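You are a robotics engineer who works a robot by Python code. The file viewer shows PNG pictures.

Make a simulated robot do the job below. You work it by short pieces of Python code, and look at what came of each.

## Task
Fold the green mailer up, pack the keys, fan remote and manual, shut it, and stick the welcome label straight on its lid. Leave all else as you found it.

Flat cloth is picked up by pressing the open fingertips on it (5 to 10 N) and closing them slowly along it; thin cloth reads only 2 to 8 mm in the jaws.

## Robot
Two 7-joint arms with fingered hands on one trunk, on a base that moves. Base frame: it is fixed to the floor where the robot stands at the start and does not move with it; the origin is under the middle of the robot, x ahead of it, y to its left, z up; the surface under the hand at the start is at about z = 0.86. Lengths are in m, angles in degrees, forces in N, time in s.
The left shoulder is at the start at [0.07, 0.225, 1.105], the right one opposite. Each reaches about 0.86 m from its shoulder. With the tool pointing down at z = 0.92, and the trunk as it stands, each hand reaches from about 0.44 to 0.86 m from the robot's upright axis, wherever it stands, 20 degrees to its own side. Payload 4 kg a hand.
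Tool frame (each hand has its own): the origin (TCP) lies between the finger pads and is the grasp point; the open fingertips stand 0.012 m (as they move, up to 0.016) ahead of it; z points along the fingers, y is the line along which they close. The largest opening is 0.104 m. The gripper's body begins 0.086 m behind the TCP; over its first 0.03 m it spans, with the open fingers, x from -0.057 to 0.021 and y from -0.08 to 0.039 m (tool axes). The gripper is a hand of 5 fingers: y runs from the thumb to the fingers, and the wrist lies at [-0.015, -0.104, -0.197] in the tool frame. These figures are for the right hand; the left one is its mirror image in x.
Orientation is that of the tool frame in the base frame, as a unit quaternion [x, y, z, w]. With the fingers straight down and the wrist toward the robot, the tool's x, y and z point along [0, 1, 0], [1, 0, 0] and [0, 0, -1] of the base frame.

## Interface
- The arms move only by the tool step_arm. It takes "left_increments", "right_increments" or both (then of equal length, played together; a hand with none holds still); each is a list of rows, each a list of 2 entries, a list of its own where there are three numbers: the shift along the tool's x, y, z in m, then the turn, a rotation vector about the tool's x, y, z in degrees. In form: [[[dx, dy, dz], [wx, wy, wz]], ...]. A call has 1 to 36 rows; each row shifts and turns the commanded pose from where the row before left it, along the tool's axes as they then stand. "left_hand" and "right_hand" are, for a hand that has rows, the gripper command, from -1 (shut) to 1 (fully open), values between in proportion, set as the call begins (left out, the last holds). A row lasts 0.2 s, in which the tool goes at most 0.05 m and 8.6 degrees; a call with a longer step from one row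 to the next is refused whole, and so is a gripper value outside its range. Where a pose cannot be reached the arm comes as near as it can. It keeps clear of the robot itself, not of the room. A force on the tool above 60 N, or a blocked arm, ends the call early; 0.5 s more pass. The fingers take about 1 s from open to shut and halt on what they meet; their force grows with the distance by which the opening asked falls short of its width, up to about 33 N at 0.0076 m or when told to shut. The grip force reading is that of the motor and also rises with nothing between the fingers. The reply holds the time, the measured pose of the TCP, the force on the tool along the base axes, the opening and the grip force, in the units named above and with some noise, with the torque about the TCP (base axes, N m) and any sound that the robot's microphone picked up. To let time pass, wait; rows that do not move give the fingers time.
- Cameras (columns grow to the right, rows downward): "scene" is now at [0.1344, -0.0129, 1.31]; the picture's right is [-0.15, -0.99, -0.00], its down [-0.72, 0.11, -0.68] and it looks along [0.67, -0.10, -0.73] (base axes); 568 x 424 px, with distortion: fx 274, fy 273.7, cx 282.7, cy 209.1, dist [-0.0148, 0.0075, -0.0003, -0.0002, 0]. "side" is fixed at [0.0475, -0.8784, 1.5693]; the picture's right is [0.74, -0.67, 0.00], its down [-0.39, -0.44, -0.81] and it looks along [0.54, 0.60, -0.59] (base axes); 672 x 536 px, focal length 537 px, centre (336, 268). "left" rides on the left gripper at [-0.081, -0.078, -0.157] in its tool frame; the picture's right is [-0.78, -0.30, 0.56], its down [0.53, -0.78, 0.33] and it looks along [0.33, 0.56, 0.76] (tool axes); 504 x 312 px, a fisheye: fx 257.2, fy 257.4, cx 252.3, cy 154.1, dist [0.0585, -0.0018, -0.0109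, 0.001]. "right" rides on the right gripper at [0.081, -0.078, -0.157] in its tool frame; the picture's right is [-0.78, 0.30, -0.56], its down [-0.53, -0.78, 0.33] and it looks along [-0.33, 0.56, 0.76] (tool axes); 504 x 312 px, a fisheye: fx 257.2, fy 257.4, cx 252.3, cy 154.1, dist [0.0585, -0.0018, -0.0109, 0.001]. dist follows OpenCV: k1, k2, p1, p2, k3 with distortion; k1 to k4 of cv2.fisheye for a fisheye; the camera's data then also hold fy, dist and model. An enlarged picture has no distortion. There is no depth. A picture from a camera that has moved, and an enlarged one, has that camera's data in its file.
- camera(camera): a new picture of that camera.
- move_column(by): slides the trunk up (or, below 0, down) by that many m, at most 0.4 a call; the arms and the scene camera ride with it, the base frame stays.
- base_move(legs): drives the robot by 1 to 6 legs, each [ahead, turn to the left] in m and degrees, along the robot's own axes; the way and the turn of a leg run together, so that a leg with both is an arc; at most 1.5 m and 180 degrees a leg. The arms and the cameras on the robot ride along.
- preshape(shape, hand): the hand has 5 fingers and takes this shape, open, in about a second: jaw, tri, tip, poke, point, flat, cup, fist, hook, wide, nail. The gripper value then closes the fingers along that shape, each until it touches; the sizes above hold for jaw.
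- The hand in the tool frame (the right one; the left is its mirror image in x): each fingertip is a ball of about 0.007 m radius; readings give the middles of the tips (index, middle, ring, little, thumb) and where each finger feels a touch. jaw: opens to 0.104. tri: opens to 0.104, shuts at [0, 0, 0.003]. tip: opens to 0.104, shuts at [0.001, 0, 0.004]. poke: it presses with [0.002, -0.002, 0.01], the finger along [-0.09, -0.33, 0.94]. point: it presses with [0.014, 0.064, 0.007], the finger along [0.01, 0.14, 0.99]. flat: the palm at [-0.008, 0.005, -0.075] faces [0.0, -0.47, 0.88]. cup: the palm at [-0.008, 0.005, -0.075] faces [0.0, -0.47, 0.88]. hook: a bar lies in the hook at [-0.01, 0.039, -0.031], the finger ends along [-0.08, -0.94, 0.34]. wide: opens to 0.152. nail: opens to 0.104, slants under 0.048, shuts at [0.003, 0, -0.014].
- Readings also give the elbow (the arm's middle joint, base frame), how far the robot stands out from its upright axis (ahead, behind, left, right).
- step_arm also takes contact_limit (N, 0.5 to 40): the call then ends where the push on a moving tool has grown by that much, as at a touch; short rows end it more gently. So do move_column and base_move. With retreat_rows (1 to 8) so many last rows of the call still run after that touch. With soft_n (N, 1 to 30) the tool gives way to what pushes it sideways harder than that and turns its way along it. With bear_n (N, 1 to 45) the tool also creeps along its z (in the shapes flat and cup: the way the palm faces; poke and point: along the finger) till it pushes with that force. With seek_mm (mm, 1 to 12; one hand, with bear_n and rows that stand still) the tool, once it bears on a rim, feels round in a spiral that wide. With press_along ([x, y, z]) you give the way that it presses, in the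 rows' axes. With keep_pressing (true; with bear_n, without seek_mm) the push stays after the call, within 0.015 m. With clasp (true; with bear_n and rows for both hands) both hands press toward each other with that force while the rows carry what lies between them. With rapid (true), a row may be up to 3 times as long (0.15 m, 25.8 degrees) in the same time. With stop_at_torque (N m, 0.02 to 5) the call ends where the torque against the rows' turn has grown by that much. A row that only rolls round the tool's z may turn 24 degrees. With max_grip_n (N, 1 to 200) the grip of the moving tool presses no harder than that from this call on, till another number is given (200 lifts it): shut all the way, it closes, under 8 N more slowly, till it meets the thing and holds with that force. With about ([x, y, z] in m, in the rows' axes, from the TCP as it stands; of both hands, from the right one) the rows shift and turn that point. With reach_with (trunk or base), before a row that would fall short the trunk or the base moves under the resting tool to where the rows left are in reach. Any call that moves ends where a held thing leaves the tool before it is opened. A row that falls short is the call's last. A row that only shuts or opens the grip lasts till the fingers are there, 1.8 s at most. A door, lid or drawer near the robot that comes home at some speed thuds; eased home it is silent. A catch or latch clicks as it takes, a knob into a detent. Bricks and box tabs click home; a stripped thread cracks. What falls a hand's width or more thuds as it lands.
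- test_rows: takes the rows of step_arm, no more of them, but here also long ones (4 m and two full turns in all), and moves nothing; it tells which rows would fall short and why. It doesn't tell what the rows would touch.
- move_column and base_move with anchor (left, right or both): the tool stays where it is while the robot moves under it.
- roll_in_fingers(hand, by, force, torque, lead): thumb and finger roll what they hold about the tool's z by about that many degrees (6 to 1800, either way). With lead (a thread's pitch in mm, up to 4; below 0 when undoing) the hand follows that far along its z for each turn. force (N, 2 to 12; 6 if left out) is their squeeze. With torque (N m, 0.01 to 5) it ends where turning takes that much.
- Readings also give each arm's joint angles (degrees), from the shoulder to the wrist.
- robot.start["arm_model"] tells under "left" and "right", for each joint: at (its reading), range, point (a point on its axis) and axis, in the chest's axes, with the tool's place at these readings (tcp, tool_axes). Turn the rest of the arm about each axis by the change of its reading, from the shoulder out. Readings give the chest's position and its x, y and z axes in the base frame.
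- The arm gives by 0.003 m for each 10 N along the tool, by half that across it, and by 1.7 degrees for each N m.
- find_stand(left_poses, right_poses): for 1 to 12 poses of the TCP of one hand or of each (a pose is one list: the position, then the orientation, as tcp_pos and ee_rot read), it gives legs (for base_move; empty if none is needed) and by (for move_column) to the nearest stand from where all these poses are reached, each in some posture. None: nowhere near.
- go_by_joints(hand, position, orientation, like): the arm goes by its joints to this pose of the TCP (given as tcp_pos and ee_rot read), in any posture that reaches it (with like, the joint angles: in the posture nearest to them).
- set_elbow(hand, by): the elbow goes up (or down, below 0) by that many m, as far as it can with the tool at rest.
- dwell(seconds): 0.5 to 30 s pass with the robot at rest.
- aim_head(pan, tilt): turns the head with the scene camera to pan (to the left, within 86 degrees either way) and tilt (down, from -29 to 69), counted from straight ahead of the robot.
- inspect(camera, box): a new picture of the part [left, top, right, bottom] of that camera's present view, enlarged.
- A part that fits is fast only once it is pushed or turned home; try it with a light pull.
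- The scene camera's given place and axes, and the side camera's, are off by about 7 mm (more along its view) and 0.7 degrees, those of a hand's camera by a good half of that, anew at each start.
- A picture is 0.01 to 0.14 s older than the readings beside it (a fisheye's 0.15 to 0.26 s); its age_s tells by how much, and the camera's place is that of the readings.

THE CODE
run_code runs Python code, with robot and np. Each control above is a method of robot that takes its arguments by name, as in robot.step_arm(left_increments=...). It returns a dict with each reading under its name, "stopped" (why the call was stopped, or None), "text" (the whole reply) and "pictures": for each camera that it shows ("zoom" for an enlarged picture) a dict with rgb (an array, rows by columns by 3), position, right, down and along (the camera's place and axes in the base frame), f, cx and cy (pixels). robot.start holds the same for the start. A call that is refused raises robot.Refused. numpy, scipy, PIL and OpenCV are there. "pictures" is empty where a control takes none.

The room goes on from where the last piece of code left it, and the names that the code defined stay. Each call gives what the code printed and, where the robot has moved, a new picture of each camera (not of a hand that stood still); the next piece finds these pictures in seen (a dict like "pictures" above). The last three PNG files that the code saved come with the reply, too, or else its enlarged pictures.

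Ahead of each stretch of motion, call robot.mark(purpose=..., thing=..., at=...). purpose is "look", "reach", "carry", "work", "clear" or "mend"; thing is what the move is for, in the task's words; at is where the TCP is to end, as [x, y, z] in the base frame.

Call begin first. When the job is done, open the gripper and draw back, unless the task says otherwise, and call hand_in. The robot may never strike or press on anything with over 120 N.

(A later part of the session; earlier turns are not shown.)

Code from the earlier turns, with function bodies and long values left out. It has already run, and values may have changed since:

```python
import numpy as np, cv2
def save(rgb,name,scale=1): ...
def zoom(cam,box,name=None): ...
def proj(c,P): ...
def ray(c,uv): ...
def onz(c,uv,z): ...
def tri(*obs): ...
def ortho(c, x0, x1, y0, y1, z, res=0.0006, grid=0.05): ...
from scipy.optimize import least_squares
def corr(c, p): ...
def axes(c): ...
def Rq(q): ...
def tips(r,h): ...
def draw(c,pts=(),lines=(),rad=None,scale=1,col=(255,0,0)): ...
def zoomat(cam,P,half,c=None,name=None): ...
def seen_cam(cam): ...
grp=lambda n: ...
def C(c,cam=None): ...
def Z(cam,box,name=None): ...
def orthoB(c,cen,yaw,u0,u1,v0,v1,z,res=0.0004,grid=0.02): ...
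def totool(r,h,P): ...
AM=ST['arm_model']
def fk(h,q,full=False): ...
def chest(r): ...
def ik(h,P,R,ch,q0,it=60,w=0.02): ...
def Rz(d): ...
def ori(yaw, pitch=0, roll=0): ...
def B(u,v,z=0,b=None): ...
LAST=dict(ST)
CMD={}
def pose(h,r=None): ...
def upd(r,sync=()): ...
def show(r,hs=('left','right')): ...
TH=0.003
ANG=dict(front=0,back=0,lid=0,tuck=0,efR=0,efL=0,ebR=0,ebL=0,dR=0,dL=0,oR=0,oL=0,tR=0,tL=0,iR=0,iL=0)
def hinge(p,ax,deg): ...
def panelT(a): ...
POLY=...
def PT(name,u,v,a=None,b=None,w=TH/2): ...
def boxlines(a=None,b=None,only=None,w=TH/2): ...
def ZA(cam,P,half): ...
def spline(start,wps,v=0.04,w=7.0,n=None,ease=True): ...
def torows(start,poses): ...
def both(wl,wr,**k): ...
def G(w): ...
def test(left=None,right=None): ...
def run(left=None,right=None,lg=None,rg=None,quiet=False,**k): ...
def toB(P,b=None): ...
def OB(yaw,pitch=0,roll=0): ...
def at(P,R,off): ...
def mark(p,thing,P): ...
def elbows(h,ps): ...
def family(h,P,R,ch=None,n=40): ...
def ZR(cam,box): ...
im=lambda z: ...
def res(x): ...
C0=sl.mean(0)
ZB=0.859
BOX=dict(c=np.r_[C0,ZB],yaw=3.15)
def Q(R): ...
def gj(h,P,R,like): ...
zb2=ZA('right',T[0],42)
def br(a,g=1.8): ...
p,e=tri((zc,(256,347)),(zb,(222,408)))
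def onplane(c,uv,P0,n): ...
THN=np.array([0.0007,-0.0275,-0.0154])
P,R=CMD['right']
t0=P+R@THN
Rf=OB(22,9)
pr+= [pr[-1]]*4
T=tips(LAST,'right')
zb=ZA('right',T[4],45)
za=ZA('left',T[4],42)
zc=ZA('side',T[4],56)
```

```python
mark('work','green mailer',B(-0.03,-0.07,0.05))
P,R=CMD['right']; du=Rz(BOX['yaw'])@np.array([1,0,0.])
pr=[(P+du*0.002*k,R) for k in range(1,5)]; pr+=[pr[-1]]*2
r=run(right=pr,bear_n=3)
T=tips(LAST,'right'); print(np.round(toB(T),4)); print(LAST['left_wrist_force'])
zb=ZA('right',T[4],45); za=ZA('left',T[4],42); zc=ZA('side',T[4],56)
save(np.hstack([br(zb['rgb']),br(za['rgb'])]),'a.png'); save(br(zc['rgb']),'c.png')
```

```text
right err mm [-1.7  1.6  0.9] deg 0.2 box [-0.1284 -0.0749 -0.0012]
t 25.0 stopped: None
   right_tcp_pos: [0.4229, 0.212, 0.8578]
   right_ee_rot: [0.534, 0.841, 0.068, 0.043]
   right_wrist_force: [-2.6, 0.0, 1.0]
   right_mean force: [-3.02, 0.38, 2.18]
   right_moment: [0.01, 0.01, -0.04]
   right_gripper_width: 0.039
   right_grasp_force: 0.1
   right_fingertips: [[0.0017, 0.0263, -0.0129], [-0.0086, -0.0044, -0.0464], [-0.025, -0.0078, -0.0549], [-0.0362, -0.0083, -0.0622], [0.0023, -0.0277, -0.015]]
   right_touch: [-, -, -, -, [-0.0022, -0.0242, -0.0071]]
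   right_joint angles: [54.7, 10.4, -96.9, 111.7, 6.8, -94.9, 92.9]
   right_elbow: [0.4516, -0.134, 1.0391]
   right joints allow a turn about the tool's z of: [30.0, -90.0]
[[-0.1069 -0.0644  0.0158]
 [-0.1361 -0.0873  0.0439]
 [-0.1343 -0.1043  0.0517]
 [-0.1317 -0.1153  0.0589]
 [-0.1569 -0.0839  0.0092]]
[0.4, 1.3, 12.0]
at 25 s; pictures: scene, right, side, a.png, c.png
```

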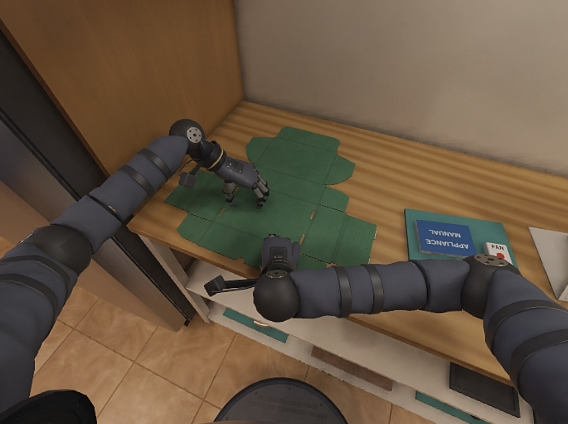

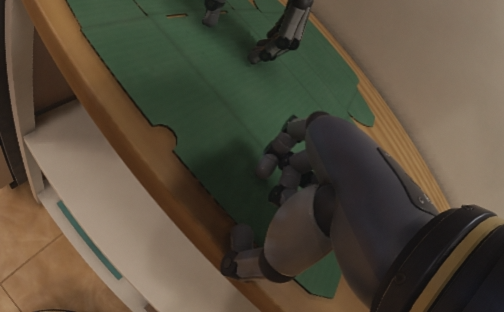

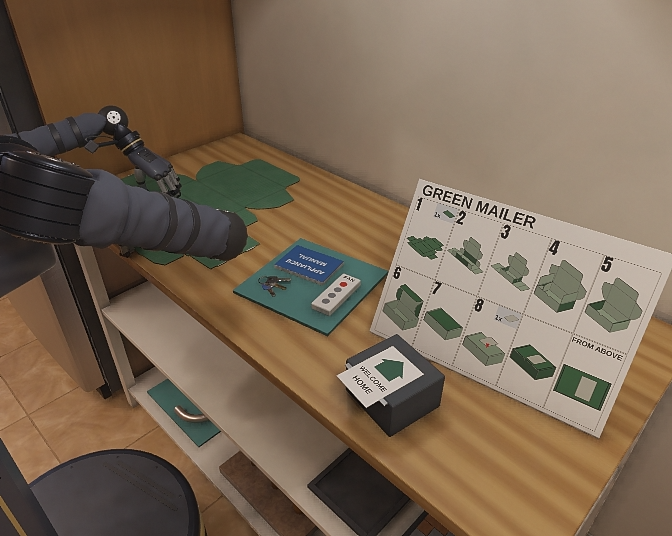

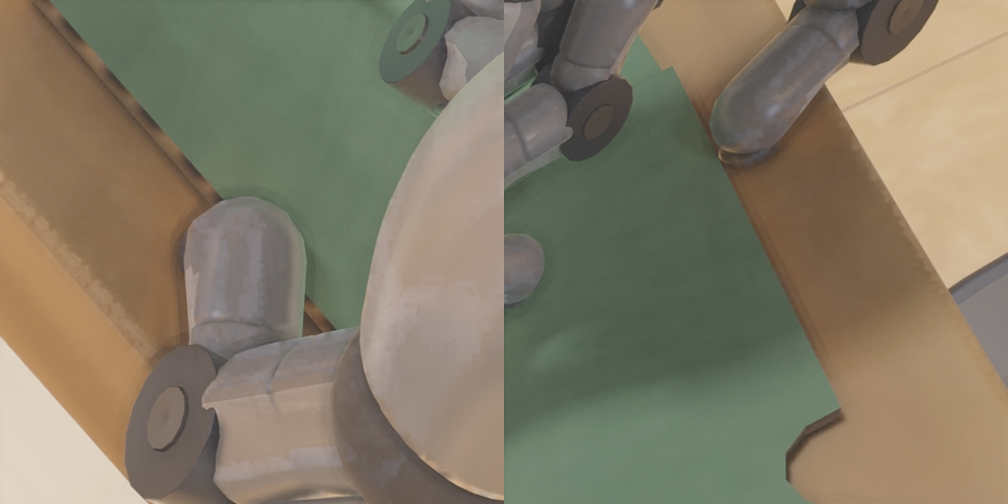

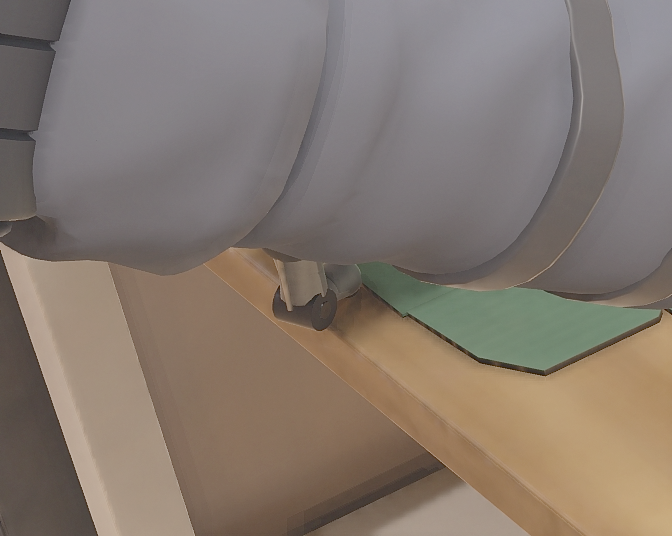

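```python
P,R=CMD['right']
pr=[(P+du*0.0015*k,R) for k in range(1,3)]; pr+=[pr[-1]]*2
r=run(right=pr,bear_n=3)
T=tips(LAST,'right'); print(np.round(toB(T),4)); print(LAST['left_wrist_force'])
zb=ZA('right',T[4],45); za=ZA('left',T[4],42); zc=ZA('side',T[4],56)
save(np.hstack([br(zb['rgb']),br(za['rgb'])]),'a.png'); save(br(draw(zc,lines=boxlines(w=TH))),'c.png')
```

```text
right err mm [-0.3 -0.9  0.7] deg 0.1 box [-0.1258 -0.0757 -0.0005]
t 26.4 stopped: None
   right_tcp_pos: [0.4256, 0.2113, 0.8585]
   right_ee_rot: [0.535, 0.841, 0.068, 0.043]
   right_wrist_force: [-3.6, -2.5, 2.7]
   right_mean force: [-3.77, -1.76, 2.59]
   right_moment: [-0.03, 0.04, -0.04]
   right_gripper_width: 0.0373
   right_grasp_force: 0.0
   right_fingertips: [[0.0017, 0.0263, -0.0129], [-0.0086, -0.0044, -0.0464], [-0.025, -0.0078, -0.0549], [-0.0362, -0.0083, -0.0622], [0.0005, -0.0271, -0.0147]]
   right_touch: [-, -, -, -, [-0.0029, -0.0249, -0.007]]
   right_joint angles: [54.7, 10.7, -96.8, 111.4, 6.9, -94.3, 92.7]
   right_elbow: [0.4533, -0.1343, 1.0386]
   right joints allow a turn about the tool's z of: [30.0, -90.0]
[[-0.1042 -0.0652  0.0165]
 [-0.1335 -0.0881  0.0446]
 [-0.1317 -0.1051  0.0524]
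 [-0.1291 -0.1161  0.0595]
 [-0.1529 -0.0861  0.0097]]
[1.0, 0.6, 7.9]
at 26 s; pictures: scene, right, side, a.png, c.png
```

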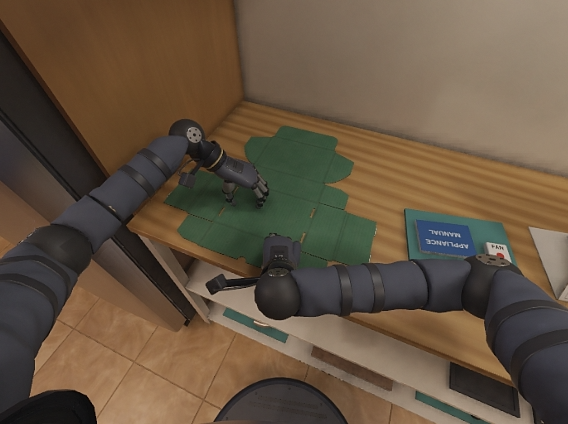

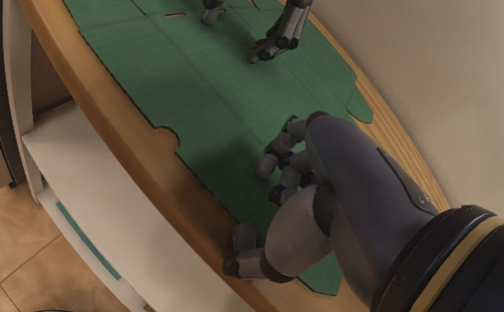

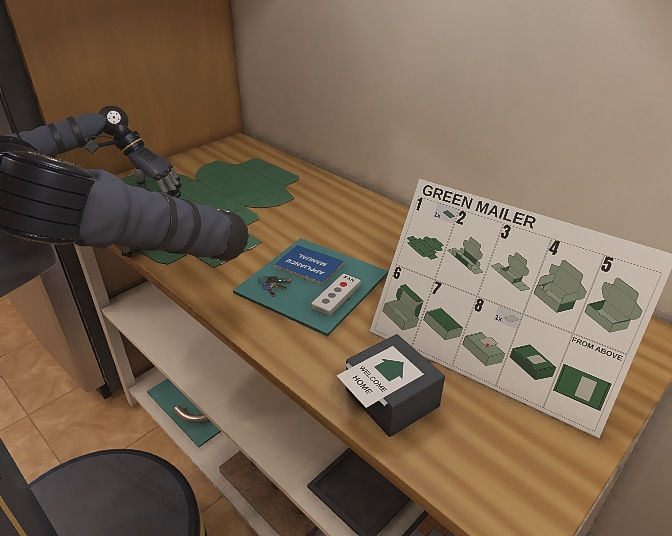

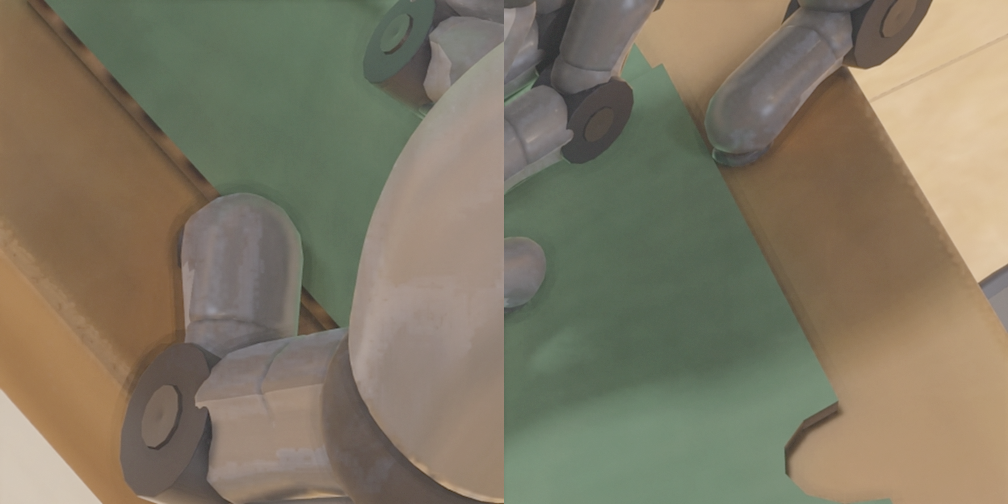

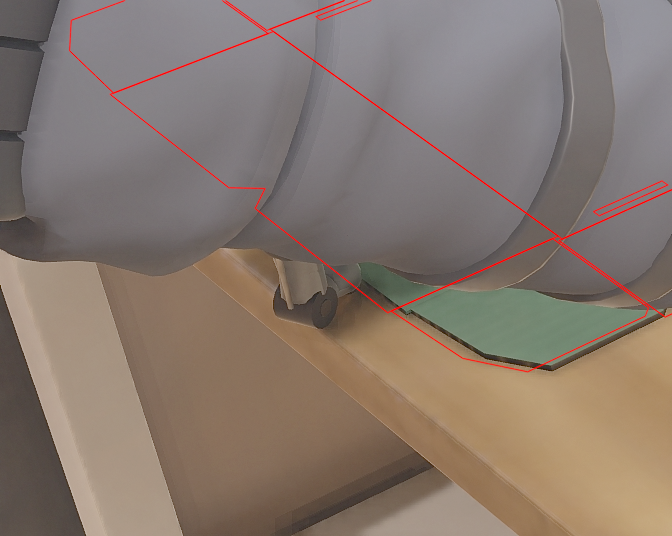

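```python
from scipy.ndimage import distance_transform_edt, map_coordinates, gaussian_filter
def gmask(c):
    a=np.asarray(c['rgb']).astype(float); a=gaussian_filter(a,(0.7,0.7,0))
    g=(a[...,1]-a[...,0])/(a.sum(-1)+20); return (g>0.02)&(a[...,1]>a[...,2]*1.08)
def sdf(c):
    m=gmask(c); return distance_transform_edt(~m)-distance_transform_edt(m)
SKIP={'front':[6],'tuck':[7],'efL':[5],'efR':[5],'ebL':[5],'ebR':[5],'dL':[6],'dR':[6],'iL':[11],'iR':[11]}
def samples(only):
    S=[]
    for n in only:
        pl=POLY[n]
        if n not in SKIP: continue
        for i in range(len(pl)):
            if i in SKIP[n] or (n=='front' and i in(0,5)): continue
            a,b=np.array(pl[i]),np.array(pl[(i+1)%len(pl)]); k=max(1,int(np.linalg.norm(b-a)/0.006))
            S+=[(n,a+(b-a)*(j+.5)/k) for j in range(k)]
    return S
def fitbox(cs,free=('x','y','yaw'),only=None,a=None,b=None,w=TH,sig=2.0):
    a=dict(a or ANG); b=dict(b or BOX); S=samples(only or list(SKIP)); D=[sdf(c) for c in cs]
    nm=[s[0] for s in S]; X=np.array([[s[1][0],s[1][1],w,1] for s in S])
    def state(p):
        aa=dict(a); bb=dict(c=b['c'].copy(),yaw=b['yaw'])
        for k,v in zip(free,p):
            if k=='x': bb['c'][0]+=v/1000
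            elif k=='y': bb['c'][1]+=v/1000
            elif k=='yaw': bb['yaw']+=v/3
            else: aa[k]+=v
        return aa,bb
    def f(p):
        aa,bb=state(p); T=panelT(aa); Pw=np.einsum('nij,nj->ni',np.array([T[n] for n in nm]),X)[:,:3]@Rz(bb['yaw']).T+bb['c']
        out=[]
        for c,d in zip(cs,D):
            uv=proj(c,Pw); out.append(map_coordinates(d,[uv[:,1],uv[:,0]],order=1,cval=50))
        return np.concatenate(out)
    p=np.zeros(len(free))
    for s in(sig*4,sig*2,sig): p=least_squares(f,p,loss='cauchy',f_scale=s,diff_step=None,x_scale=1.0,jac=lambda q:np.stack([(f(q+0.2*e)-f(q-0.2*e))/0.4 for e in np.eye(len(q))],1)).x
    aa,bb=state(p); print('fit',np.round(bb['c'],4),round(bb['yaw'],2),{k:round(aa[k],1) for k in free if k in aa},'inliers',round(float((abs(f(p))<sig).mean()),2)); return aa,bb
z=ZA('scene',B(0.08,0),125); zl=C(seen_cam('left'),'left'); zr=C(seen_cam('right'),'right')
_,BOX=fitbox([z,zl,zr])
save(draw(z,lines=boxlines(w=TH),scale=2),'a.png'); save(np.vstack([draw(zl,lines=boxlines(w=TH),scale=2),draw(zr,lines=boxlines(w=TH),scale=2)]),'b.png')
print(toB(tips(LAST,'right')[4]))
```

```text
fit [0.5501 0.294  0.859 ] 4.6 {} inliers 0.41
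[-0.15815281 -0.08218415  0.00966335]
at 26 s; pictures: a.png, b.png
```

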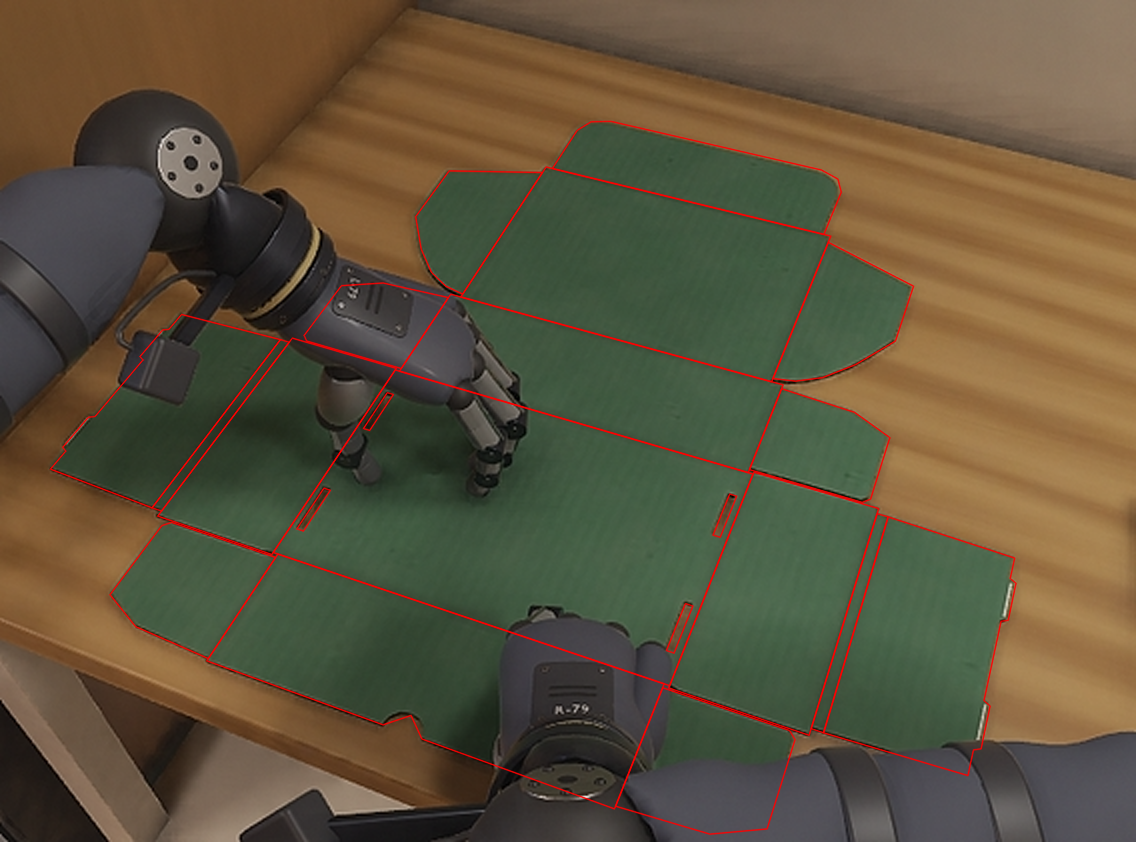

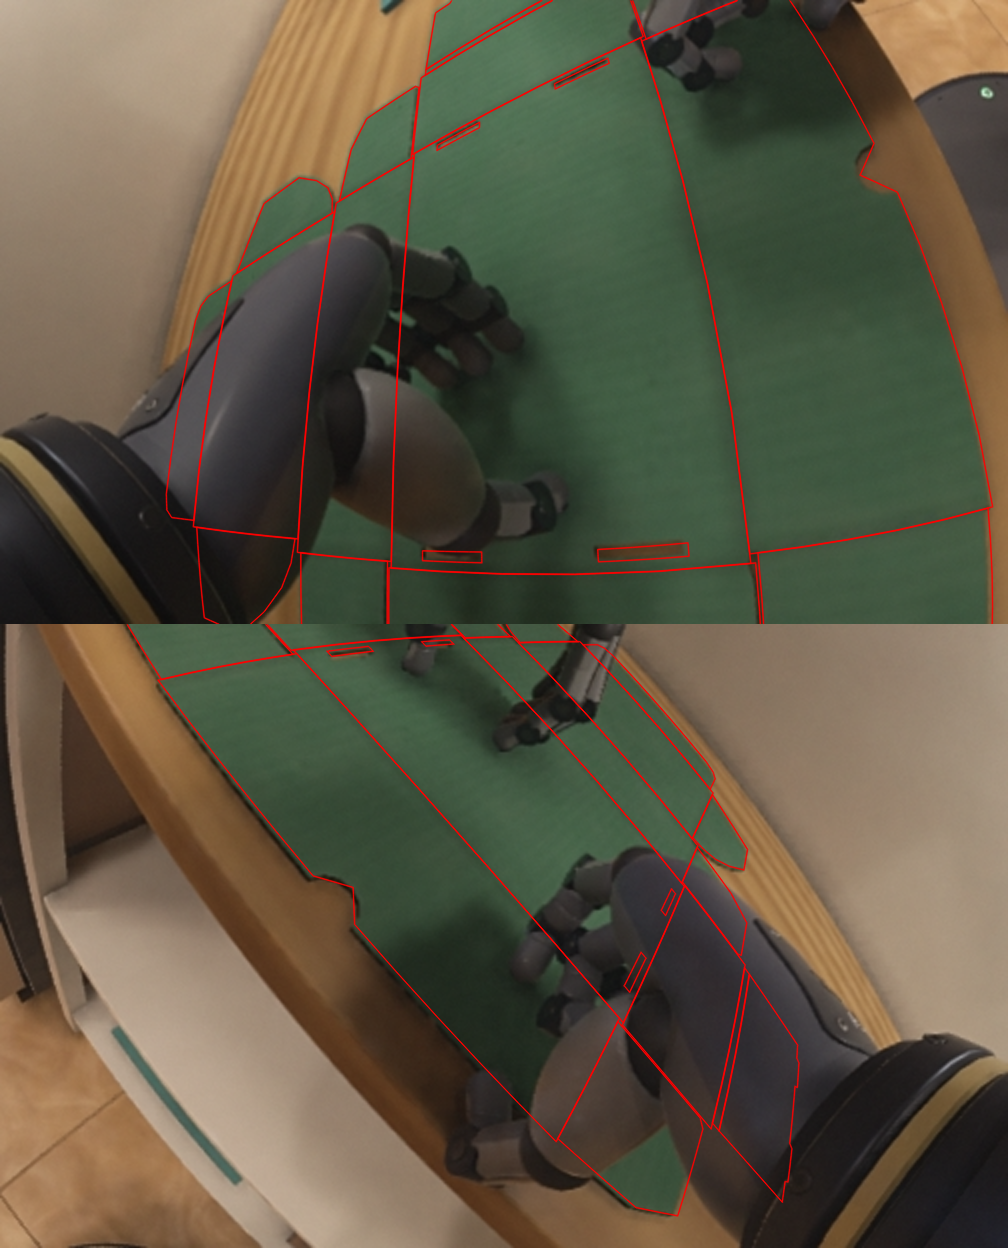

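```python
r=run(left=[CMD['left']]*3,bear_n=20,keep_pressing=True,quiet=True); print(LAST['left_wrist_force'],LAST['left_fingertips'])
P,R=pose('right'); CMD['right']=(P,R)
du=Rz(BOX['yaw'])@np.array([1,0,0.]); ez=np.array([0,0,1.])
def arcoff(th,inter): 
    t=np.radians(th); rr=0.0745-inter; return du*(0.0745-rr*np.cos(t))+ez*rr*np.sin(t)
pr=[(P+arcoff(th,it),R) for th,it in[(0,.0015),(2,.002),(5,.0025),(9,.003),(14,.0035),(19,.004)]]
r=run(right=pr)
T=tips(LAST,'right'); print(np.round(toB(T),4)); print(LAST['left_wrist_force'])
zb=ZA('right',T[4],60); za=ZA('left',T[4],60); zc=ZA('side',T[4],56)
save(np.hstack([br(zb['rgb']),br(za['rgb'])]),'a.png'); save(br(draw(zc,lines=boxlines(w=TH))),'c.png')
```

```text
[1.5, 1.3, 20.3] [[-0.0064, 0.0309, 0.0037], [0.0101, 0.0306, 0.0042], [0.0271, 0.0323, -0.0002], [0.0428, 0.0352, -0.0116], [0.0011, -0.0327, 0.0027]]
right err mm [ 1.8 -0.4 -1. ] deg 0.1 box [-0.121  -0.073   0.0217]
t 29.7 stopped: None
   right_tcp_pos: [0.4353, 0.2115, 0.8807]
   right_ee_rot: [0.534, 0.841, 0.069, 0.044]
   right_wrist_force: [0.3, -0.5, 0.7]
   right_moment: [0.0, -0.02, 0.02]
   right_gripper_width: 0.037
   right_grasp_force: 0.0
   right_fingertips: [[0.0017, 0.0263, -0.0129], [-0.0086, -0.0044, -0.0464], [-0.025, -0.0078, -0.0549], [-0.0362, -0.0083, -0.0622], [0.002, -0.027, -0.0145]]
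   right_joint angles: [56.4, 11.1, -94.1, 112.8, 9.2, -95.5, 90.7]
   right_elbow: [0.4566, -0.1351, 1.0487]
   right joints allow a turn about the tool's z of: [30.0, -80.0]
[[-0.0993 -0.0631  0.0387]
 [-0.1292 -0.0853  0.0668]
 [-0.1278 -0.1023  0.0746]
 [-0.1255 -0.1134  0.0817]
 [-0.1489 -0.0814  0.0316]]
[1.0, 1.1, 21.5]
at 30 s; pictures: scene, right, side, a.png, c.png
```

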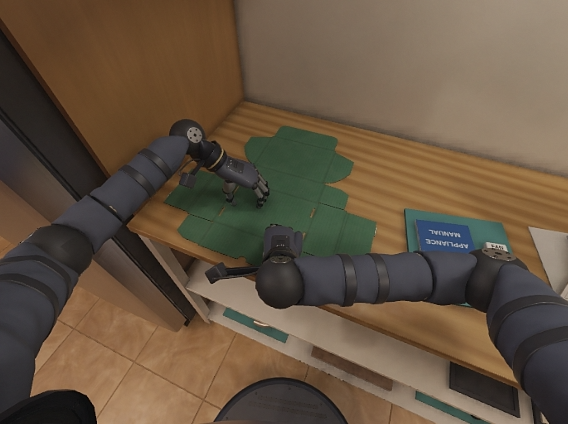

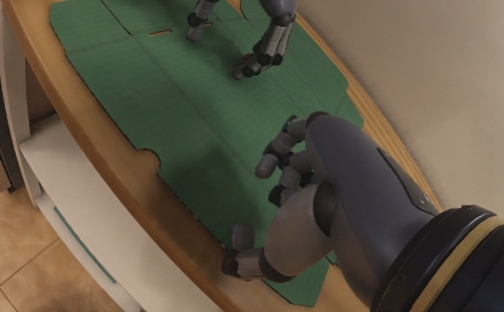

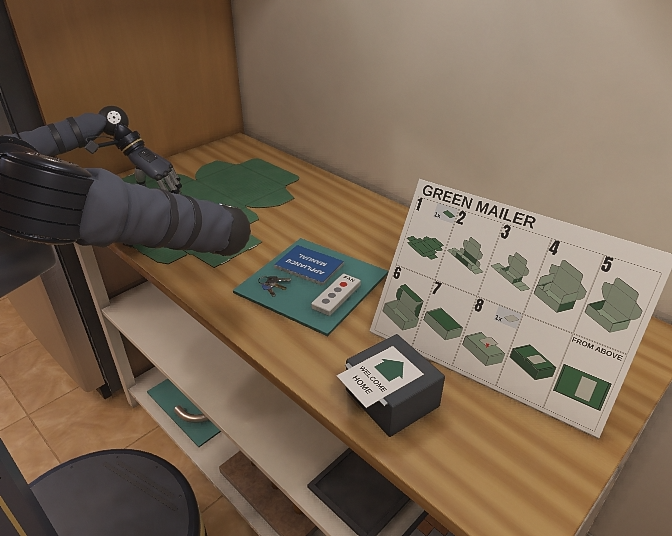

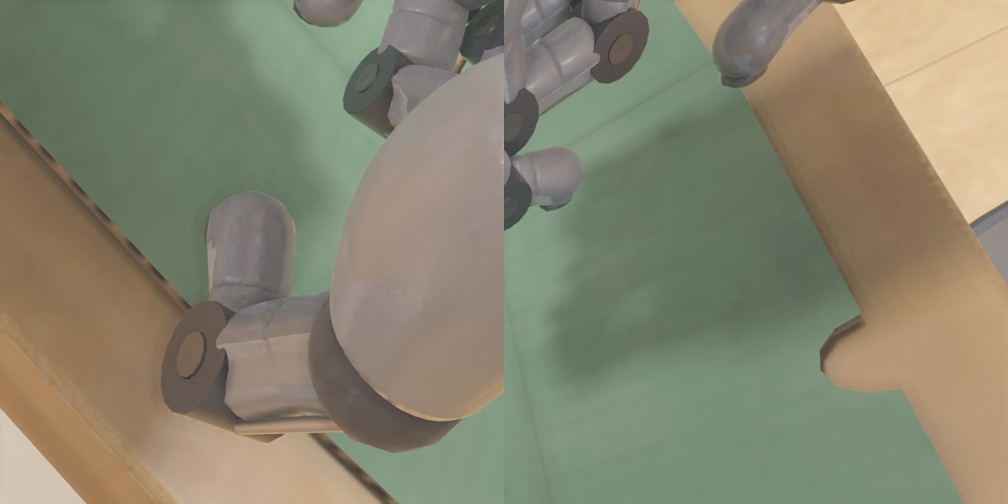

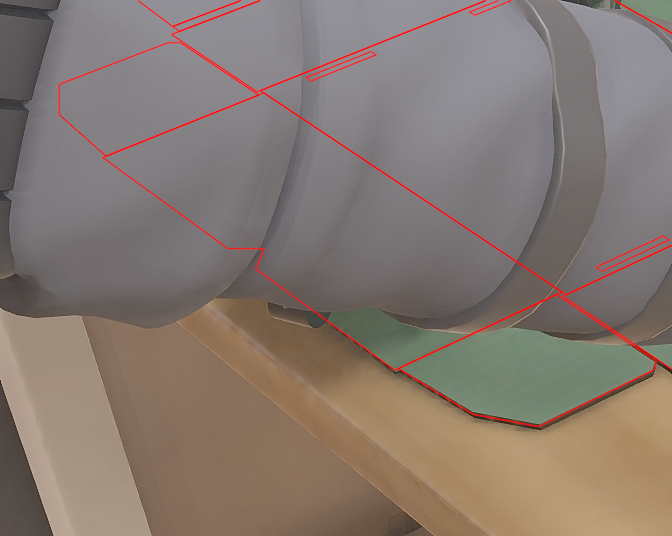

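```python
TAB=dict(c=np.r_[C0,ZB],yaw=3.15); UE=-0.174
def BX(u,v,yaw=3.15): return dict(c=B(u,v,0,TAB),yaw=yaw)
b1_=BX(-0.053,-0.05); b2_=BX(-0.135,-0.075); b3_=BX(-0.135,-0.19)
cp,cR=chest(LAST)
def best(h,P,R,ch,q0):
    q,e,a,pts=ik(h,P,R,ch,q0,it=50,w=0.03); lim=np.array(AM[h]['range'])
    return 'm%3d'%np.min(np.minimum(q-lim[:,0],lim[:,1]-q)),np.round(q).astype(int),round(e,3),np.round(pts[3],2),np.round(pts[5],2)
qR=np.array(LAST['right_joint angles']); qL=np.array(LAST['left_joint angles'])
for back in(0.055,0.09,0.14):
    ch=(cp-cR[:,0]*back,cR); print('back',back,np.round(ch[0],3))
    for nm,h,(P,R) in[('front',"right",at(B(-.14,-.085,-.012,b1_),ori(33,28),THN)),('front40',"right",at(B(-.14,-.085,-.012,b1_),ori(45,28),THN)),
       ('hold1','left',(B(0,.06,.015,b1_),ori(-67))),('hold2','left',(B(-0.03,.06,.015,b2_),ori(-67))),
       ('notch','right',at(B(.16,-.12,.02,b2_),ori(90,25),THN)),('tuck','right',at(B(.32,-.09,.03,b2_),ori(80,25),THN)),('sideR','right',at(B(-.06,-.265,-.012,b2_),ori(85,28),THN)),('lockR','right',(B(0,-.115,.03,b2_),ori(93))),
       ('holdR','right',(B(0.01,-.05,.015,b3_),ori(70))),('sideL','left',at(B(-.06,.265,-.012,b3_),ori(-70,28),THN)),('lockL','left',(B(0,.115,.03,b3_),ori(-87)))]:
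        print('  ',nm,*best(h,P,R,ch,qR if h=='right' else qL))
```

```text
back 0.055 [-4.000e-03 -1.000e-03  1.232e+00]
   front m 28 [ 21  21 -76 116 -34 -71  70] 0.0 [ 0.27 -0.26  0.94] [0.24 0.05 0.97]
   front40 m 26 [ 28  27 -80 117 -26 -61  70] 0.0 [ 0.31 -0.28  0.97] [0.26 0.03 0.97]
   hold1 m 43 [ 52  34 -55  77  87 -71 -57] 0.0 [0.16 0.47 1.07] [0.47 0.4  1.07]
   hold2 m 38 [ 39  47 -53 106  83 -66 -43] 0.0 [0.08 0.5  1.06] [0.36 0.37 1.07]
   notch m 42 [  74   34 -105   73  -17   27   86] 0.0 [ 0.44 -0.27  1.15] [ 0.6  -0.05  1.01]
   tuck m  1 [  71    2 -103    3   -8   55   85] 0.018 [ 0.43 -0.09  1.12] [ 0.71 -0.01  1.03]
   sideR m 24 [ 27  71 -74 120 -34  10  78] 0.0 [ 0.28 -0.47  1.12] [ 0.37 -0.21  0.97]
   lockR m 32 [ 64  41 -86 112  71 -48  -6] 0.0 [ 0.42 -0.31  1.12] [ 0.44 -0.01  1.09]
   holdR m 23 [ 56  50 -83 120  48 -50  24] 0.0 [ 0.39 -0.36  1.11] [ 0.41 -0.06  1.07]
   sideL m 38 [ 13  42 -19  87 108 -76 -85] 0.0 [0.   0.46 0.99] [0.31 0.51 0.97]
   lockL m 41 [ 53  35 -64  95  91 -73 -57] 0.0 [0.16 0.47 1.07] [0.43 0.32 1.09]
back 0.09 [-0.038 -0.011  1.232]
   front m 32 [ 27  21 -77 112 -29 -69  72] 0.0 [ 0.27 -0.26  0.95] [0.24 0.05 0.97]
   front40 m 31 [ 32  27 -80 113 -22 -58  70] 0.0 [ 0.29 -0.28  0.98] [0.26 0.03 0.97]
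   hold1 m 42 [ 55  28 -54  65  88 -73 -62] 0.0 [0.16 0.44 1.07] [0.47 0.4  1.07]
   hold2 m 46 [ 43  44 -54  98  85 -67 -47] 0.0 [0.07 0.48 1.06] [0.36 0.37 1.07]
   notch m 45 [  73   29 -101   62  -19   34   88] 0.0 [ 0.41 -0.26  1.14] [ 0.6  -0.05  1.01]
   tuck m  1 [  73    1 -123    3   12   53   85] 0.046 [ 0.39 -0.1   1.13] [ 0.68 -0.02  1.04]
   sideR m 29 [ 37  68 -81 115 -31  12  78] 0.0 [ 0.27 -0.46  1.12] [ 0.37 -0.21  0.97]
   lockR m 39 [ 65  39 -85 104  76 -48 -13] 0.0 [ 0.39 -0.31  1.12] [ 0.44 -0.01  1.09]
   holdR m 30 [ 59  47 -82 113  54 -48  19] 0.0 [ 0.36 -0.36  1.11] [ 0.41 -0.06  1.07]
   sideL m 36 [ 21  39 -22  79 108 -78 -86] 0.0 [0.   0.45 1.  ] [0.31 0.51 0.97]
   lockL m 40 [ 55  32 -64  86  93 -75 -62] 0.0 [0.15 0.45 1.08] [0.43 0.32 1.09]
back 0.14 [-0.085 -0.026  1.232]
   front m 39 [ 34  21 -77 105 -23 -65  74] 0.0 [ 0.25 -0.26  0.97] [0.24 0.05 0.97]
   front40 m 38 [ 38  26 -79 106 -17 -52  71] 0.0 [ 0.27 -0.28  0.99] [0.26 0.03 0.97]
   hold1 m 39 [ 62  19 -52  44  87 -75 -73] 0.0 [0.16 0.38 1.09] [0.47 0.4  1.07]
   hold2 m 45 [ 48  38 -54  85  87 -70 -53] 0.0 [0.06 0.45 1.06] [0.36 0.37 1.07]
   notch m 37 [ 70  19 -95  39 -22  46  87] 0.0 [ 0.36 -0.21  1.12] [ 0.6  -0.05  1.01]
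   tuck m  1 [  75   -1 -136    3   24   51   86] 0.092 [ 0.34 -0.11  1.14] [ 0.63 -0.01  1.06]
   sideR m 37 [ 48  63 -88 106 -26  16  78] 0.0 [ 0.25 -0.45  1.12] [ 0.37 -0.21  0.97]
   lockR m 51 [ 66  34 -82  93  83 -50 -23] 0.0 [ 0.35 -0.3   1.12] [ 0.44 -0.01  1.09]
   holdR m 41 [ 62  43 -82 103  61 -47  10] 0.0 [ 0.33 -0.35  1.11] [ 0.41 -0.06  1.07]
   sideL m 33 [ 31  34 -26  65 107 -82 -90] 0.0 [0.01 0.43 1.  ] [0.31 0.51 0.97]
   lockL m 37 [ 59  26 -63  71  95 -78 -69] 0.0 [0.13 0.41 1.09] [0.43 0.32 1.09]
at 30 s; pictures: none, as the robot has not moved
```

```python
mark('carry','green mailer',pose('left')[0]+np.array([-0.052,-0.017,0]))
r=run(left=[CMD['left']]*2,bear_n=12,keep_pressing=True,quiet=True)
P0=pose('left')[0]
r=upd(robot.base_move(legs=[[-0.055,0]]),('left','right')); show(r)
BOX=dict(c=BOX['c']+np.r_[(pose('left')[0]-P0)[:2],0],yaw=BOX['yaw'])
z=ZA('scene',B(0.08,0),125); zl=C(seen_cam('left'),'left'); zr=C(seen_cam('right'),'right')
_,BOX=fitbox([z,zl,zr]); print(toB(BOX['c'],TAB))
save(draw(z,lines=boxlines(w=TH)+[[B(UE,-.4,0,TAB),B(UE,.307,0,TAB)]],scale=2),'a.png')
```

```text
t 32.0 stopped: None
   left_tcp_pos: [0.492, 0.3351, 0.8747]
   left_ee_rot: [0.979, 0.205, -0.002, 0.001]
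   left_wrist_force: [-3.6, -1.3, 12.9]
   left_moment: [0.09, 0.16, 0.14]
   left_gripper_width: 0.0495
   left_grasp_force: 0.0
   left_fingertips: [[-0.0057, 0.0306, 0.0042], [0.011, 0.0308, 0.004], [0.0271, 0.0323, -0.0002], [0.0428, 0.0352, -0.0116], [-0.004, -0.0315, 0.0025]]
   left_touch: [[-0.0091, 0.0331, 0.0118], [0.0082, 0.0301, 0.012], -, -, [-0.0042, -0.0368, 0.0116]]
   left_joint angles: [47.4, 33.1, -44.6, 74.6, 83.7, -77.2, -60.9]
   left_elbow: [0.1599, 0.4642, 1.0486]
   right_tcp_pos: [0.3847, 0.1959, 0.8797]
   right_ee_rot: [0.534, 0.841, 0.069, 0.043]
   right_wrist_force: [0.2, 0.3, 0.1]
   right_moment: [0.0, -0.01, -0.02]
   right_gripper_width: 0.037
   right_grasp_force: 0.0
   right_fingertips: [[0.0017, 0.0263, -0.0129], [-0.0086, -0.0044, -0.0464], [-0.025, -0.0078, -0.0549], [-0.0362, -0.0083, -0.0622], [0.002, -0.027, -0.0145]]
   right_joint angles: [56.4, 11.1, -94.1, 112.7, 9.2, -95.4, 90.7]
   right_elbow: [0.4077, -0.1521, 1.0494]
fit [0.5508 0.2953 0.859 ] 4.52 {} inliers 0.43
[0.00390715 0.00128527 0.        ]
at 32 s; pictures: scene, right, left, side, a.png
```

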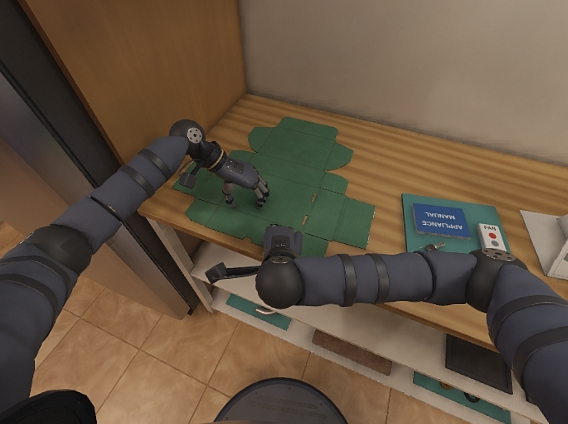

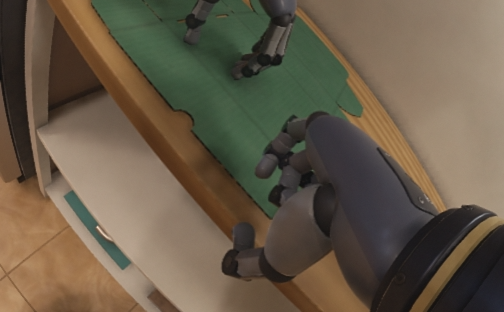

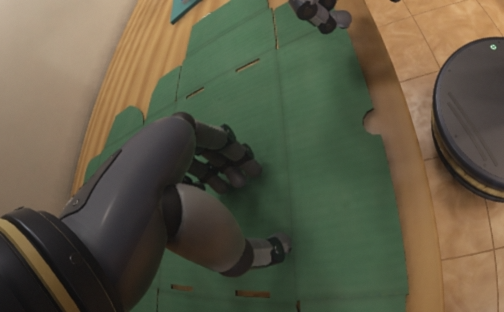

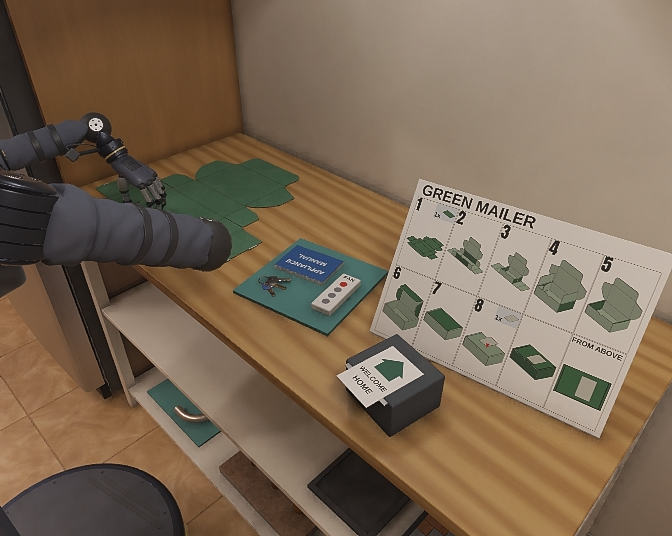

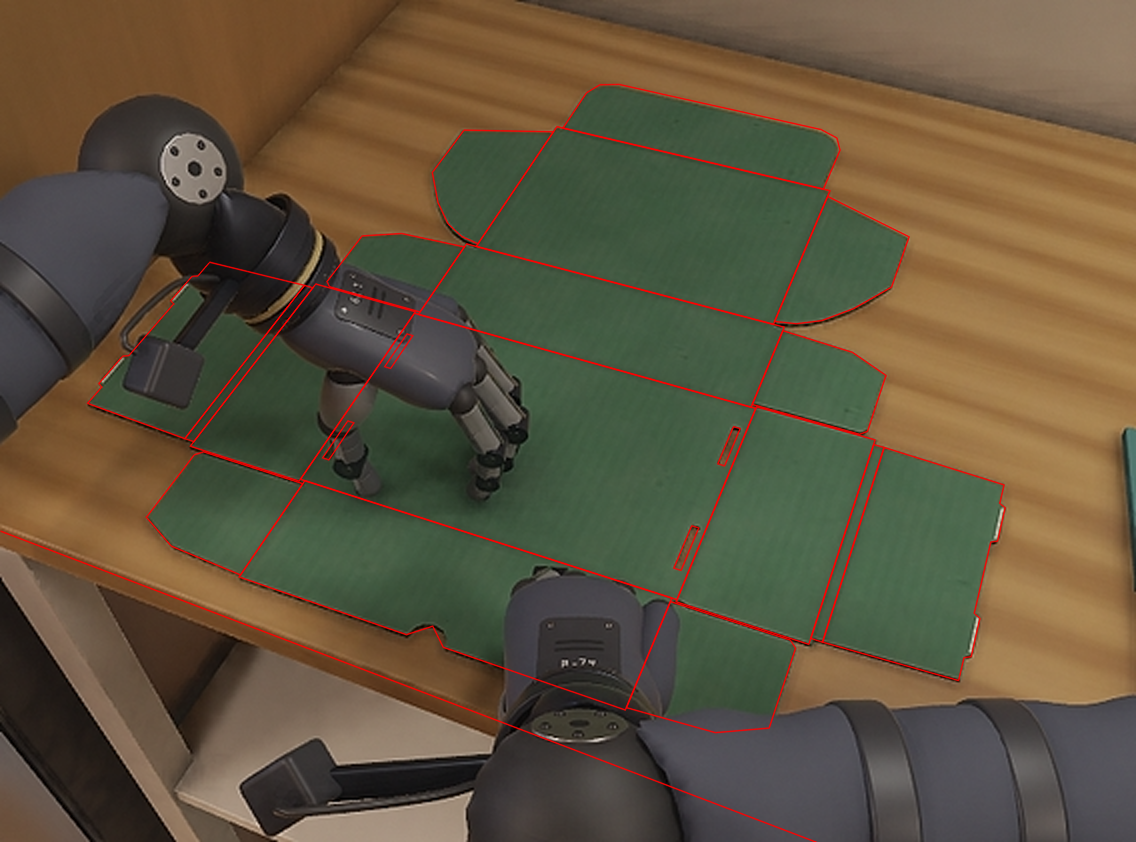

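```python
P,R=CMD['left']; duT=Rz(TAB['yaw'])@np.array([1,0,0.]); dvT=Rz(TAB['yaw'])@np.array([0,1,0.])
d=(-duT*0.055-dvT*0.04); 
mark('carry','green mailer',P+d)
pl=[(P+d*k*0.25/4,R) for k in range(1,5)]
r=run(left=pl,bear_n=8,keep_pressing=True)
z=ZA('scene',B(0.08,0),125); zl=C(seen_cam('left'),'left'); zr=C(seen_cam('right'),'right')
_,BOX=fitbox([z,zl,zr]); print(toB(BOX['c'],TAB))
save(draw(z,lines=boxlines(w=TH)+[[B(UE,-.4,0,TAB),B(UE,.307,0,TAB)]],scale=2),'a.png')
```

```text
left err mm [4.5 1.7 0.1] deg 0.7 box [-0.0649  0.036   0.0158]
t 33.4 stopped: None
   left_tcp_pos: [0.4833, 0.3261, 0.8748]
   left_ee_rot: [0.979, 0.206, 0.004, 0.002]
   left_wrist_force: [1.7, 2.9, 8.5]
   left_still pressing with: 8
   left_moment: [-0.04, -0.04, -0.02]
   left_gripper_width: 0.0506
   left_grasp_force: 0.0
   left_fingertips: [[-0.0065, 0.0326, 0.0031], [0.011, 0.0326, 0.0039], [0.0271, 0.0323, -0.0002], [0.0428, 0.0352, -0.0116], [0.0025, -0.0348, 0.0035]]
   left_touch: [[-0.0104, 0.0338, 0.0119], [0.0067, 0.0311, 0.012], -, -, [-0.0024, -0.0381, 0.0114]]
   left_joint angles: [45.4, 34.5, -44.3, 79.2, 83.1, -76.1, -58.5]
   left_elbow: [0.1493, 0.4679, 1.0486]
   left joints allow a turn about the tool's z of: [120.0, -160.0]
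fit [0.5506 0.2957 0.859 ] 4.52 {} inliers 0.42
[0.00366991 0.00166437 0.        ]
at 33 s; pictures: scene, left, side, a.png
```

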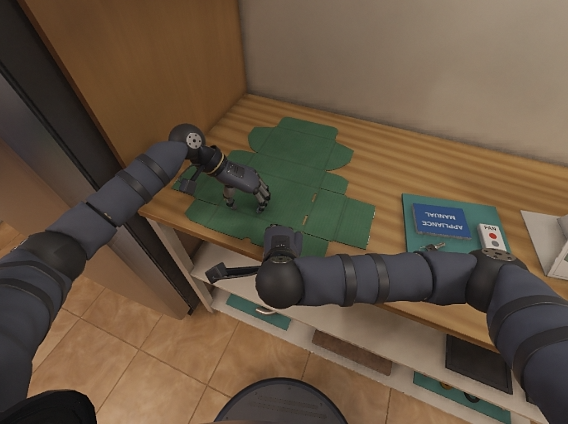

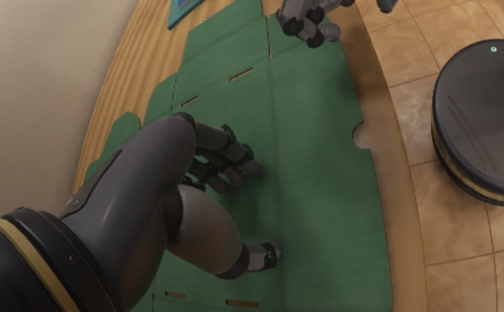

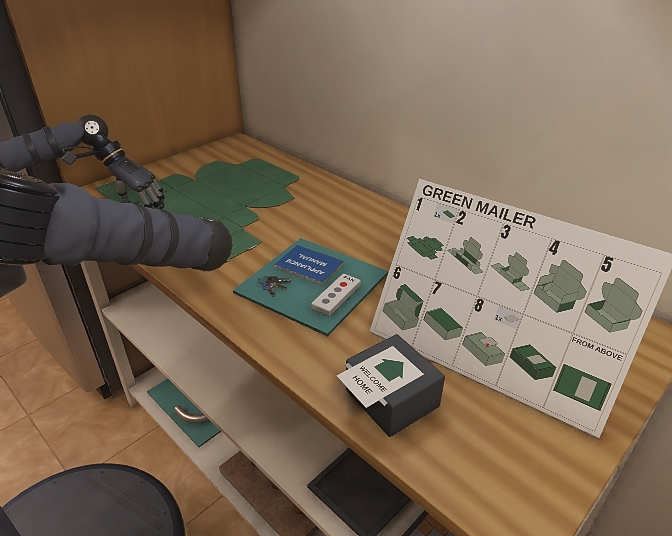

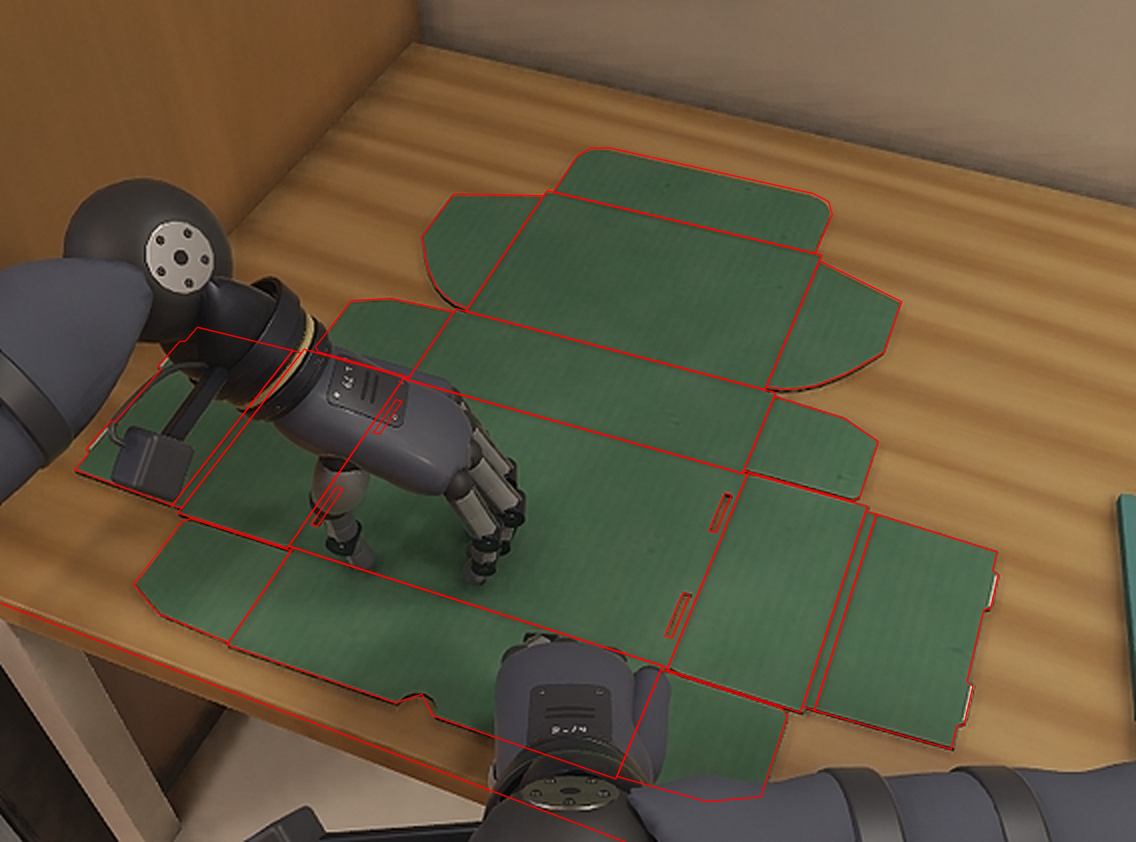

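```python
IDL=np.array([-0.0053,0.032,0.0042]); IDN=np.array([0.0017,0.0263,-0.0129])
CMD['left']=pose('left'); CMD['right']=pose('right')
RL=OB(-20,-8); RR=OB(15,-9)
gl=at(B(0.095,0.203,0.0135),RL,IDL); gr=at(B(0.090,-0.215,0.0135),RR,IDN)
up=lambda p,h:(p[0]+np.array([0,0,h]),p[1])
pl,pr=both([up(CMD['left'],0.025),up(gl,0.03),gl],[(CMD['right'][0]+[0.02,-0.005,0.025],CMD['right'][1]),up(gr,0.03),gr],v=0.035)
print(len(pl)); test(pl,pr)
for h,ps in(('left',pl),('right',pr)):
    for q,e,el in elbows(h,ps)[::5]+elbows(h,ps)[-1:]: print(h,np.round(q),round(e,3),np.round(el,2))
```

```text
12
every row is in reach
left fingertips at the last pose, as now bent (base frame): [[0.626, 0.504, 0.867], [0.631, 0.52, 0.867], [0.636, 0.535, 0.87], [0.645, 0.55, 0.882], [0.566, 0.529, 0.877]]
right fingertips at the last pose, as now bent (base frame): [[0.656, 0.088, 0.873], [0.637, 0.069, 0.911], [0.64, 0.054, 0.92], [0.644, 0.043, 0.927], [0.607, 0.07, 0.883]]
left [ 47.  35. -45.  80.  84. -77. -57.] 0.0 [0.15 0.47 1.05]
left [ 57.  34. -46.  63.  78. -72. -44.] 0.0 [0.18 0.47 1.09]
left [ 70.  22. -49.  24.  71. -63. -42.] 0.0 [0.25 0.43 1.14]
left [ 70.  20. -48.  20.  71. -62. -44.] 0.0 [0.25 0.42 1.14]
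right [ 57.  12. -92. 113.  10. -96.  89.] 0.0 [ 0.41 -0.16  1.05]
right [ 64.  27. -81. 102.  31. -78.  72.] 0.0 [ 0.43 -0.24  1.1 ]
right [ 66.  28. -78.  81.  47. -69.  54.] 0.0 [ 0.44 -0.24  1.11]
right [ 65.  28. -79.  80.  46. -68.  54.] 0.0 [ 0.44 -0.24  1.11]
at 33 s; pictures: scene, side
```

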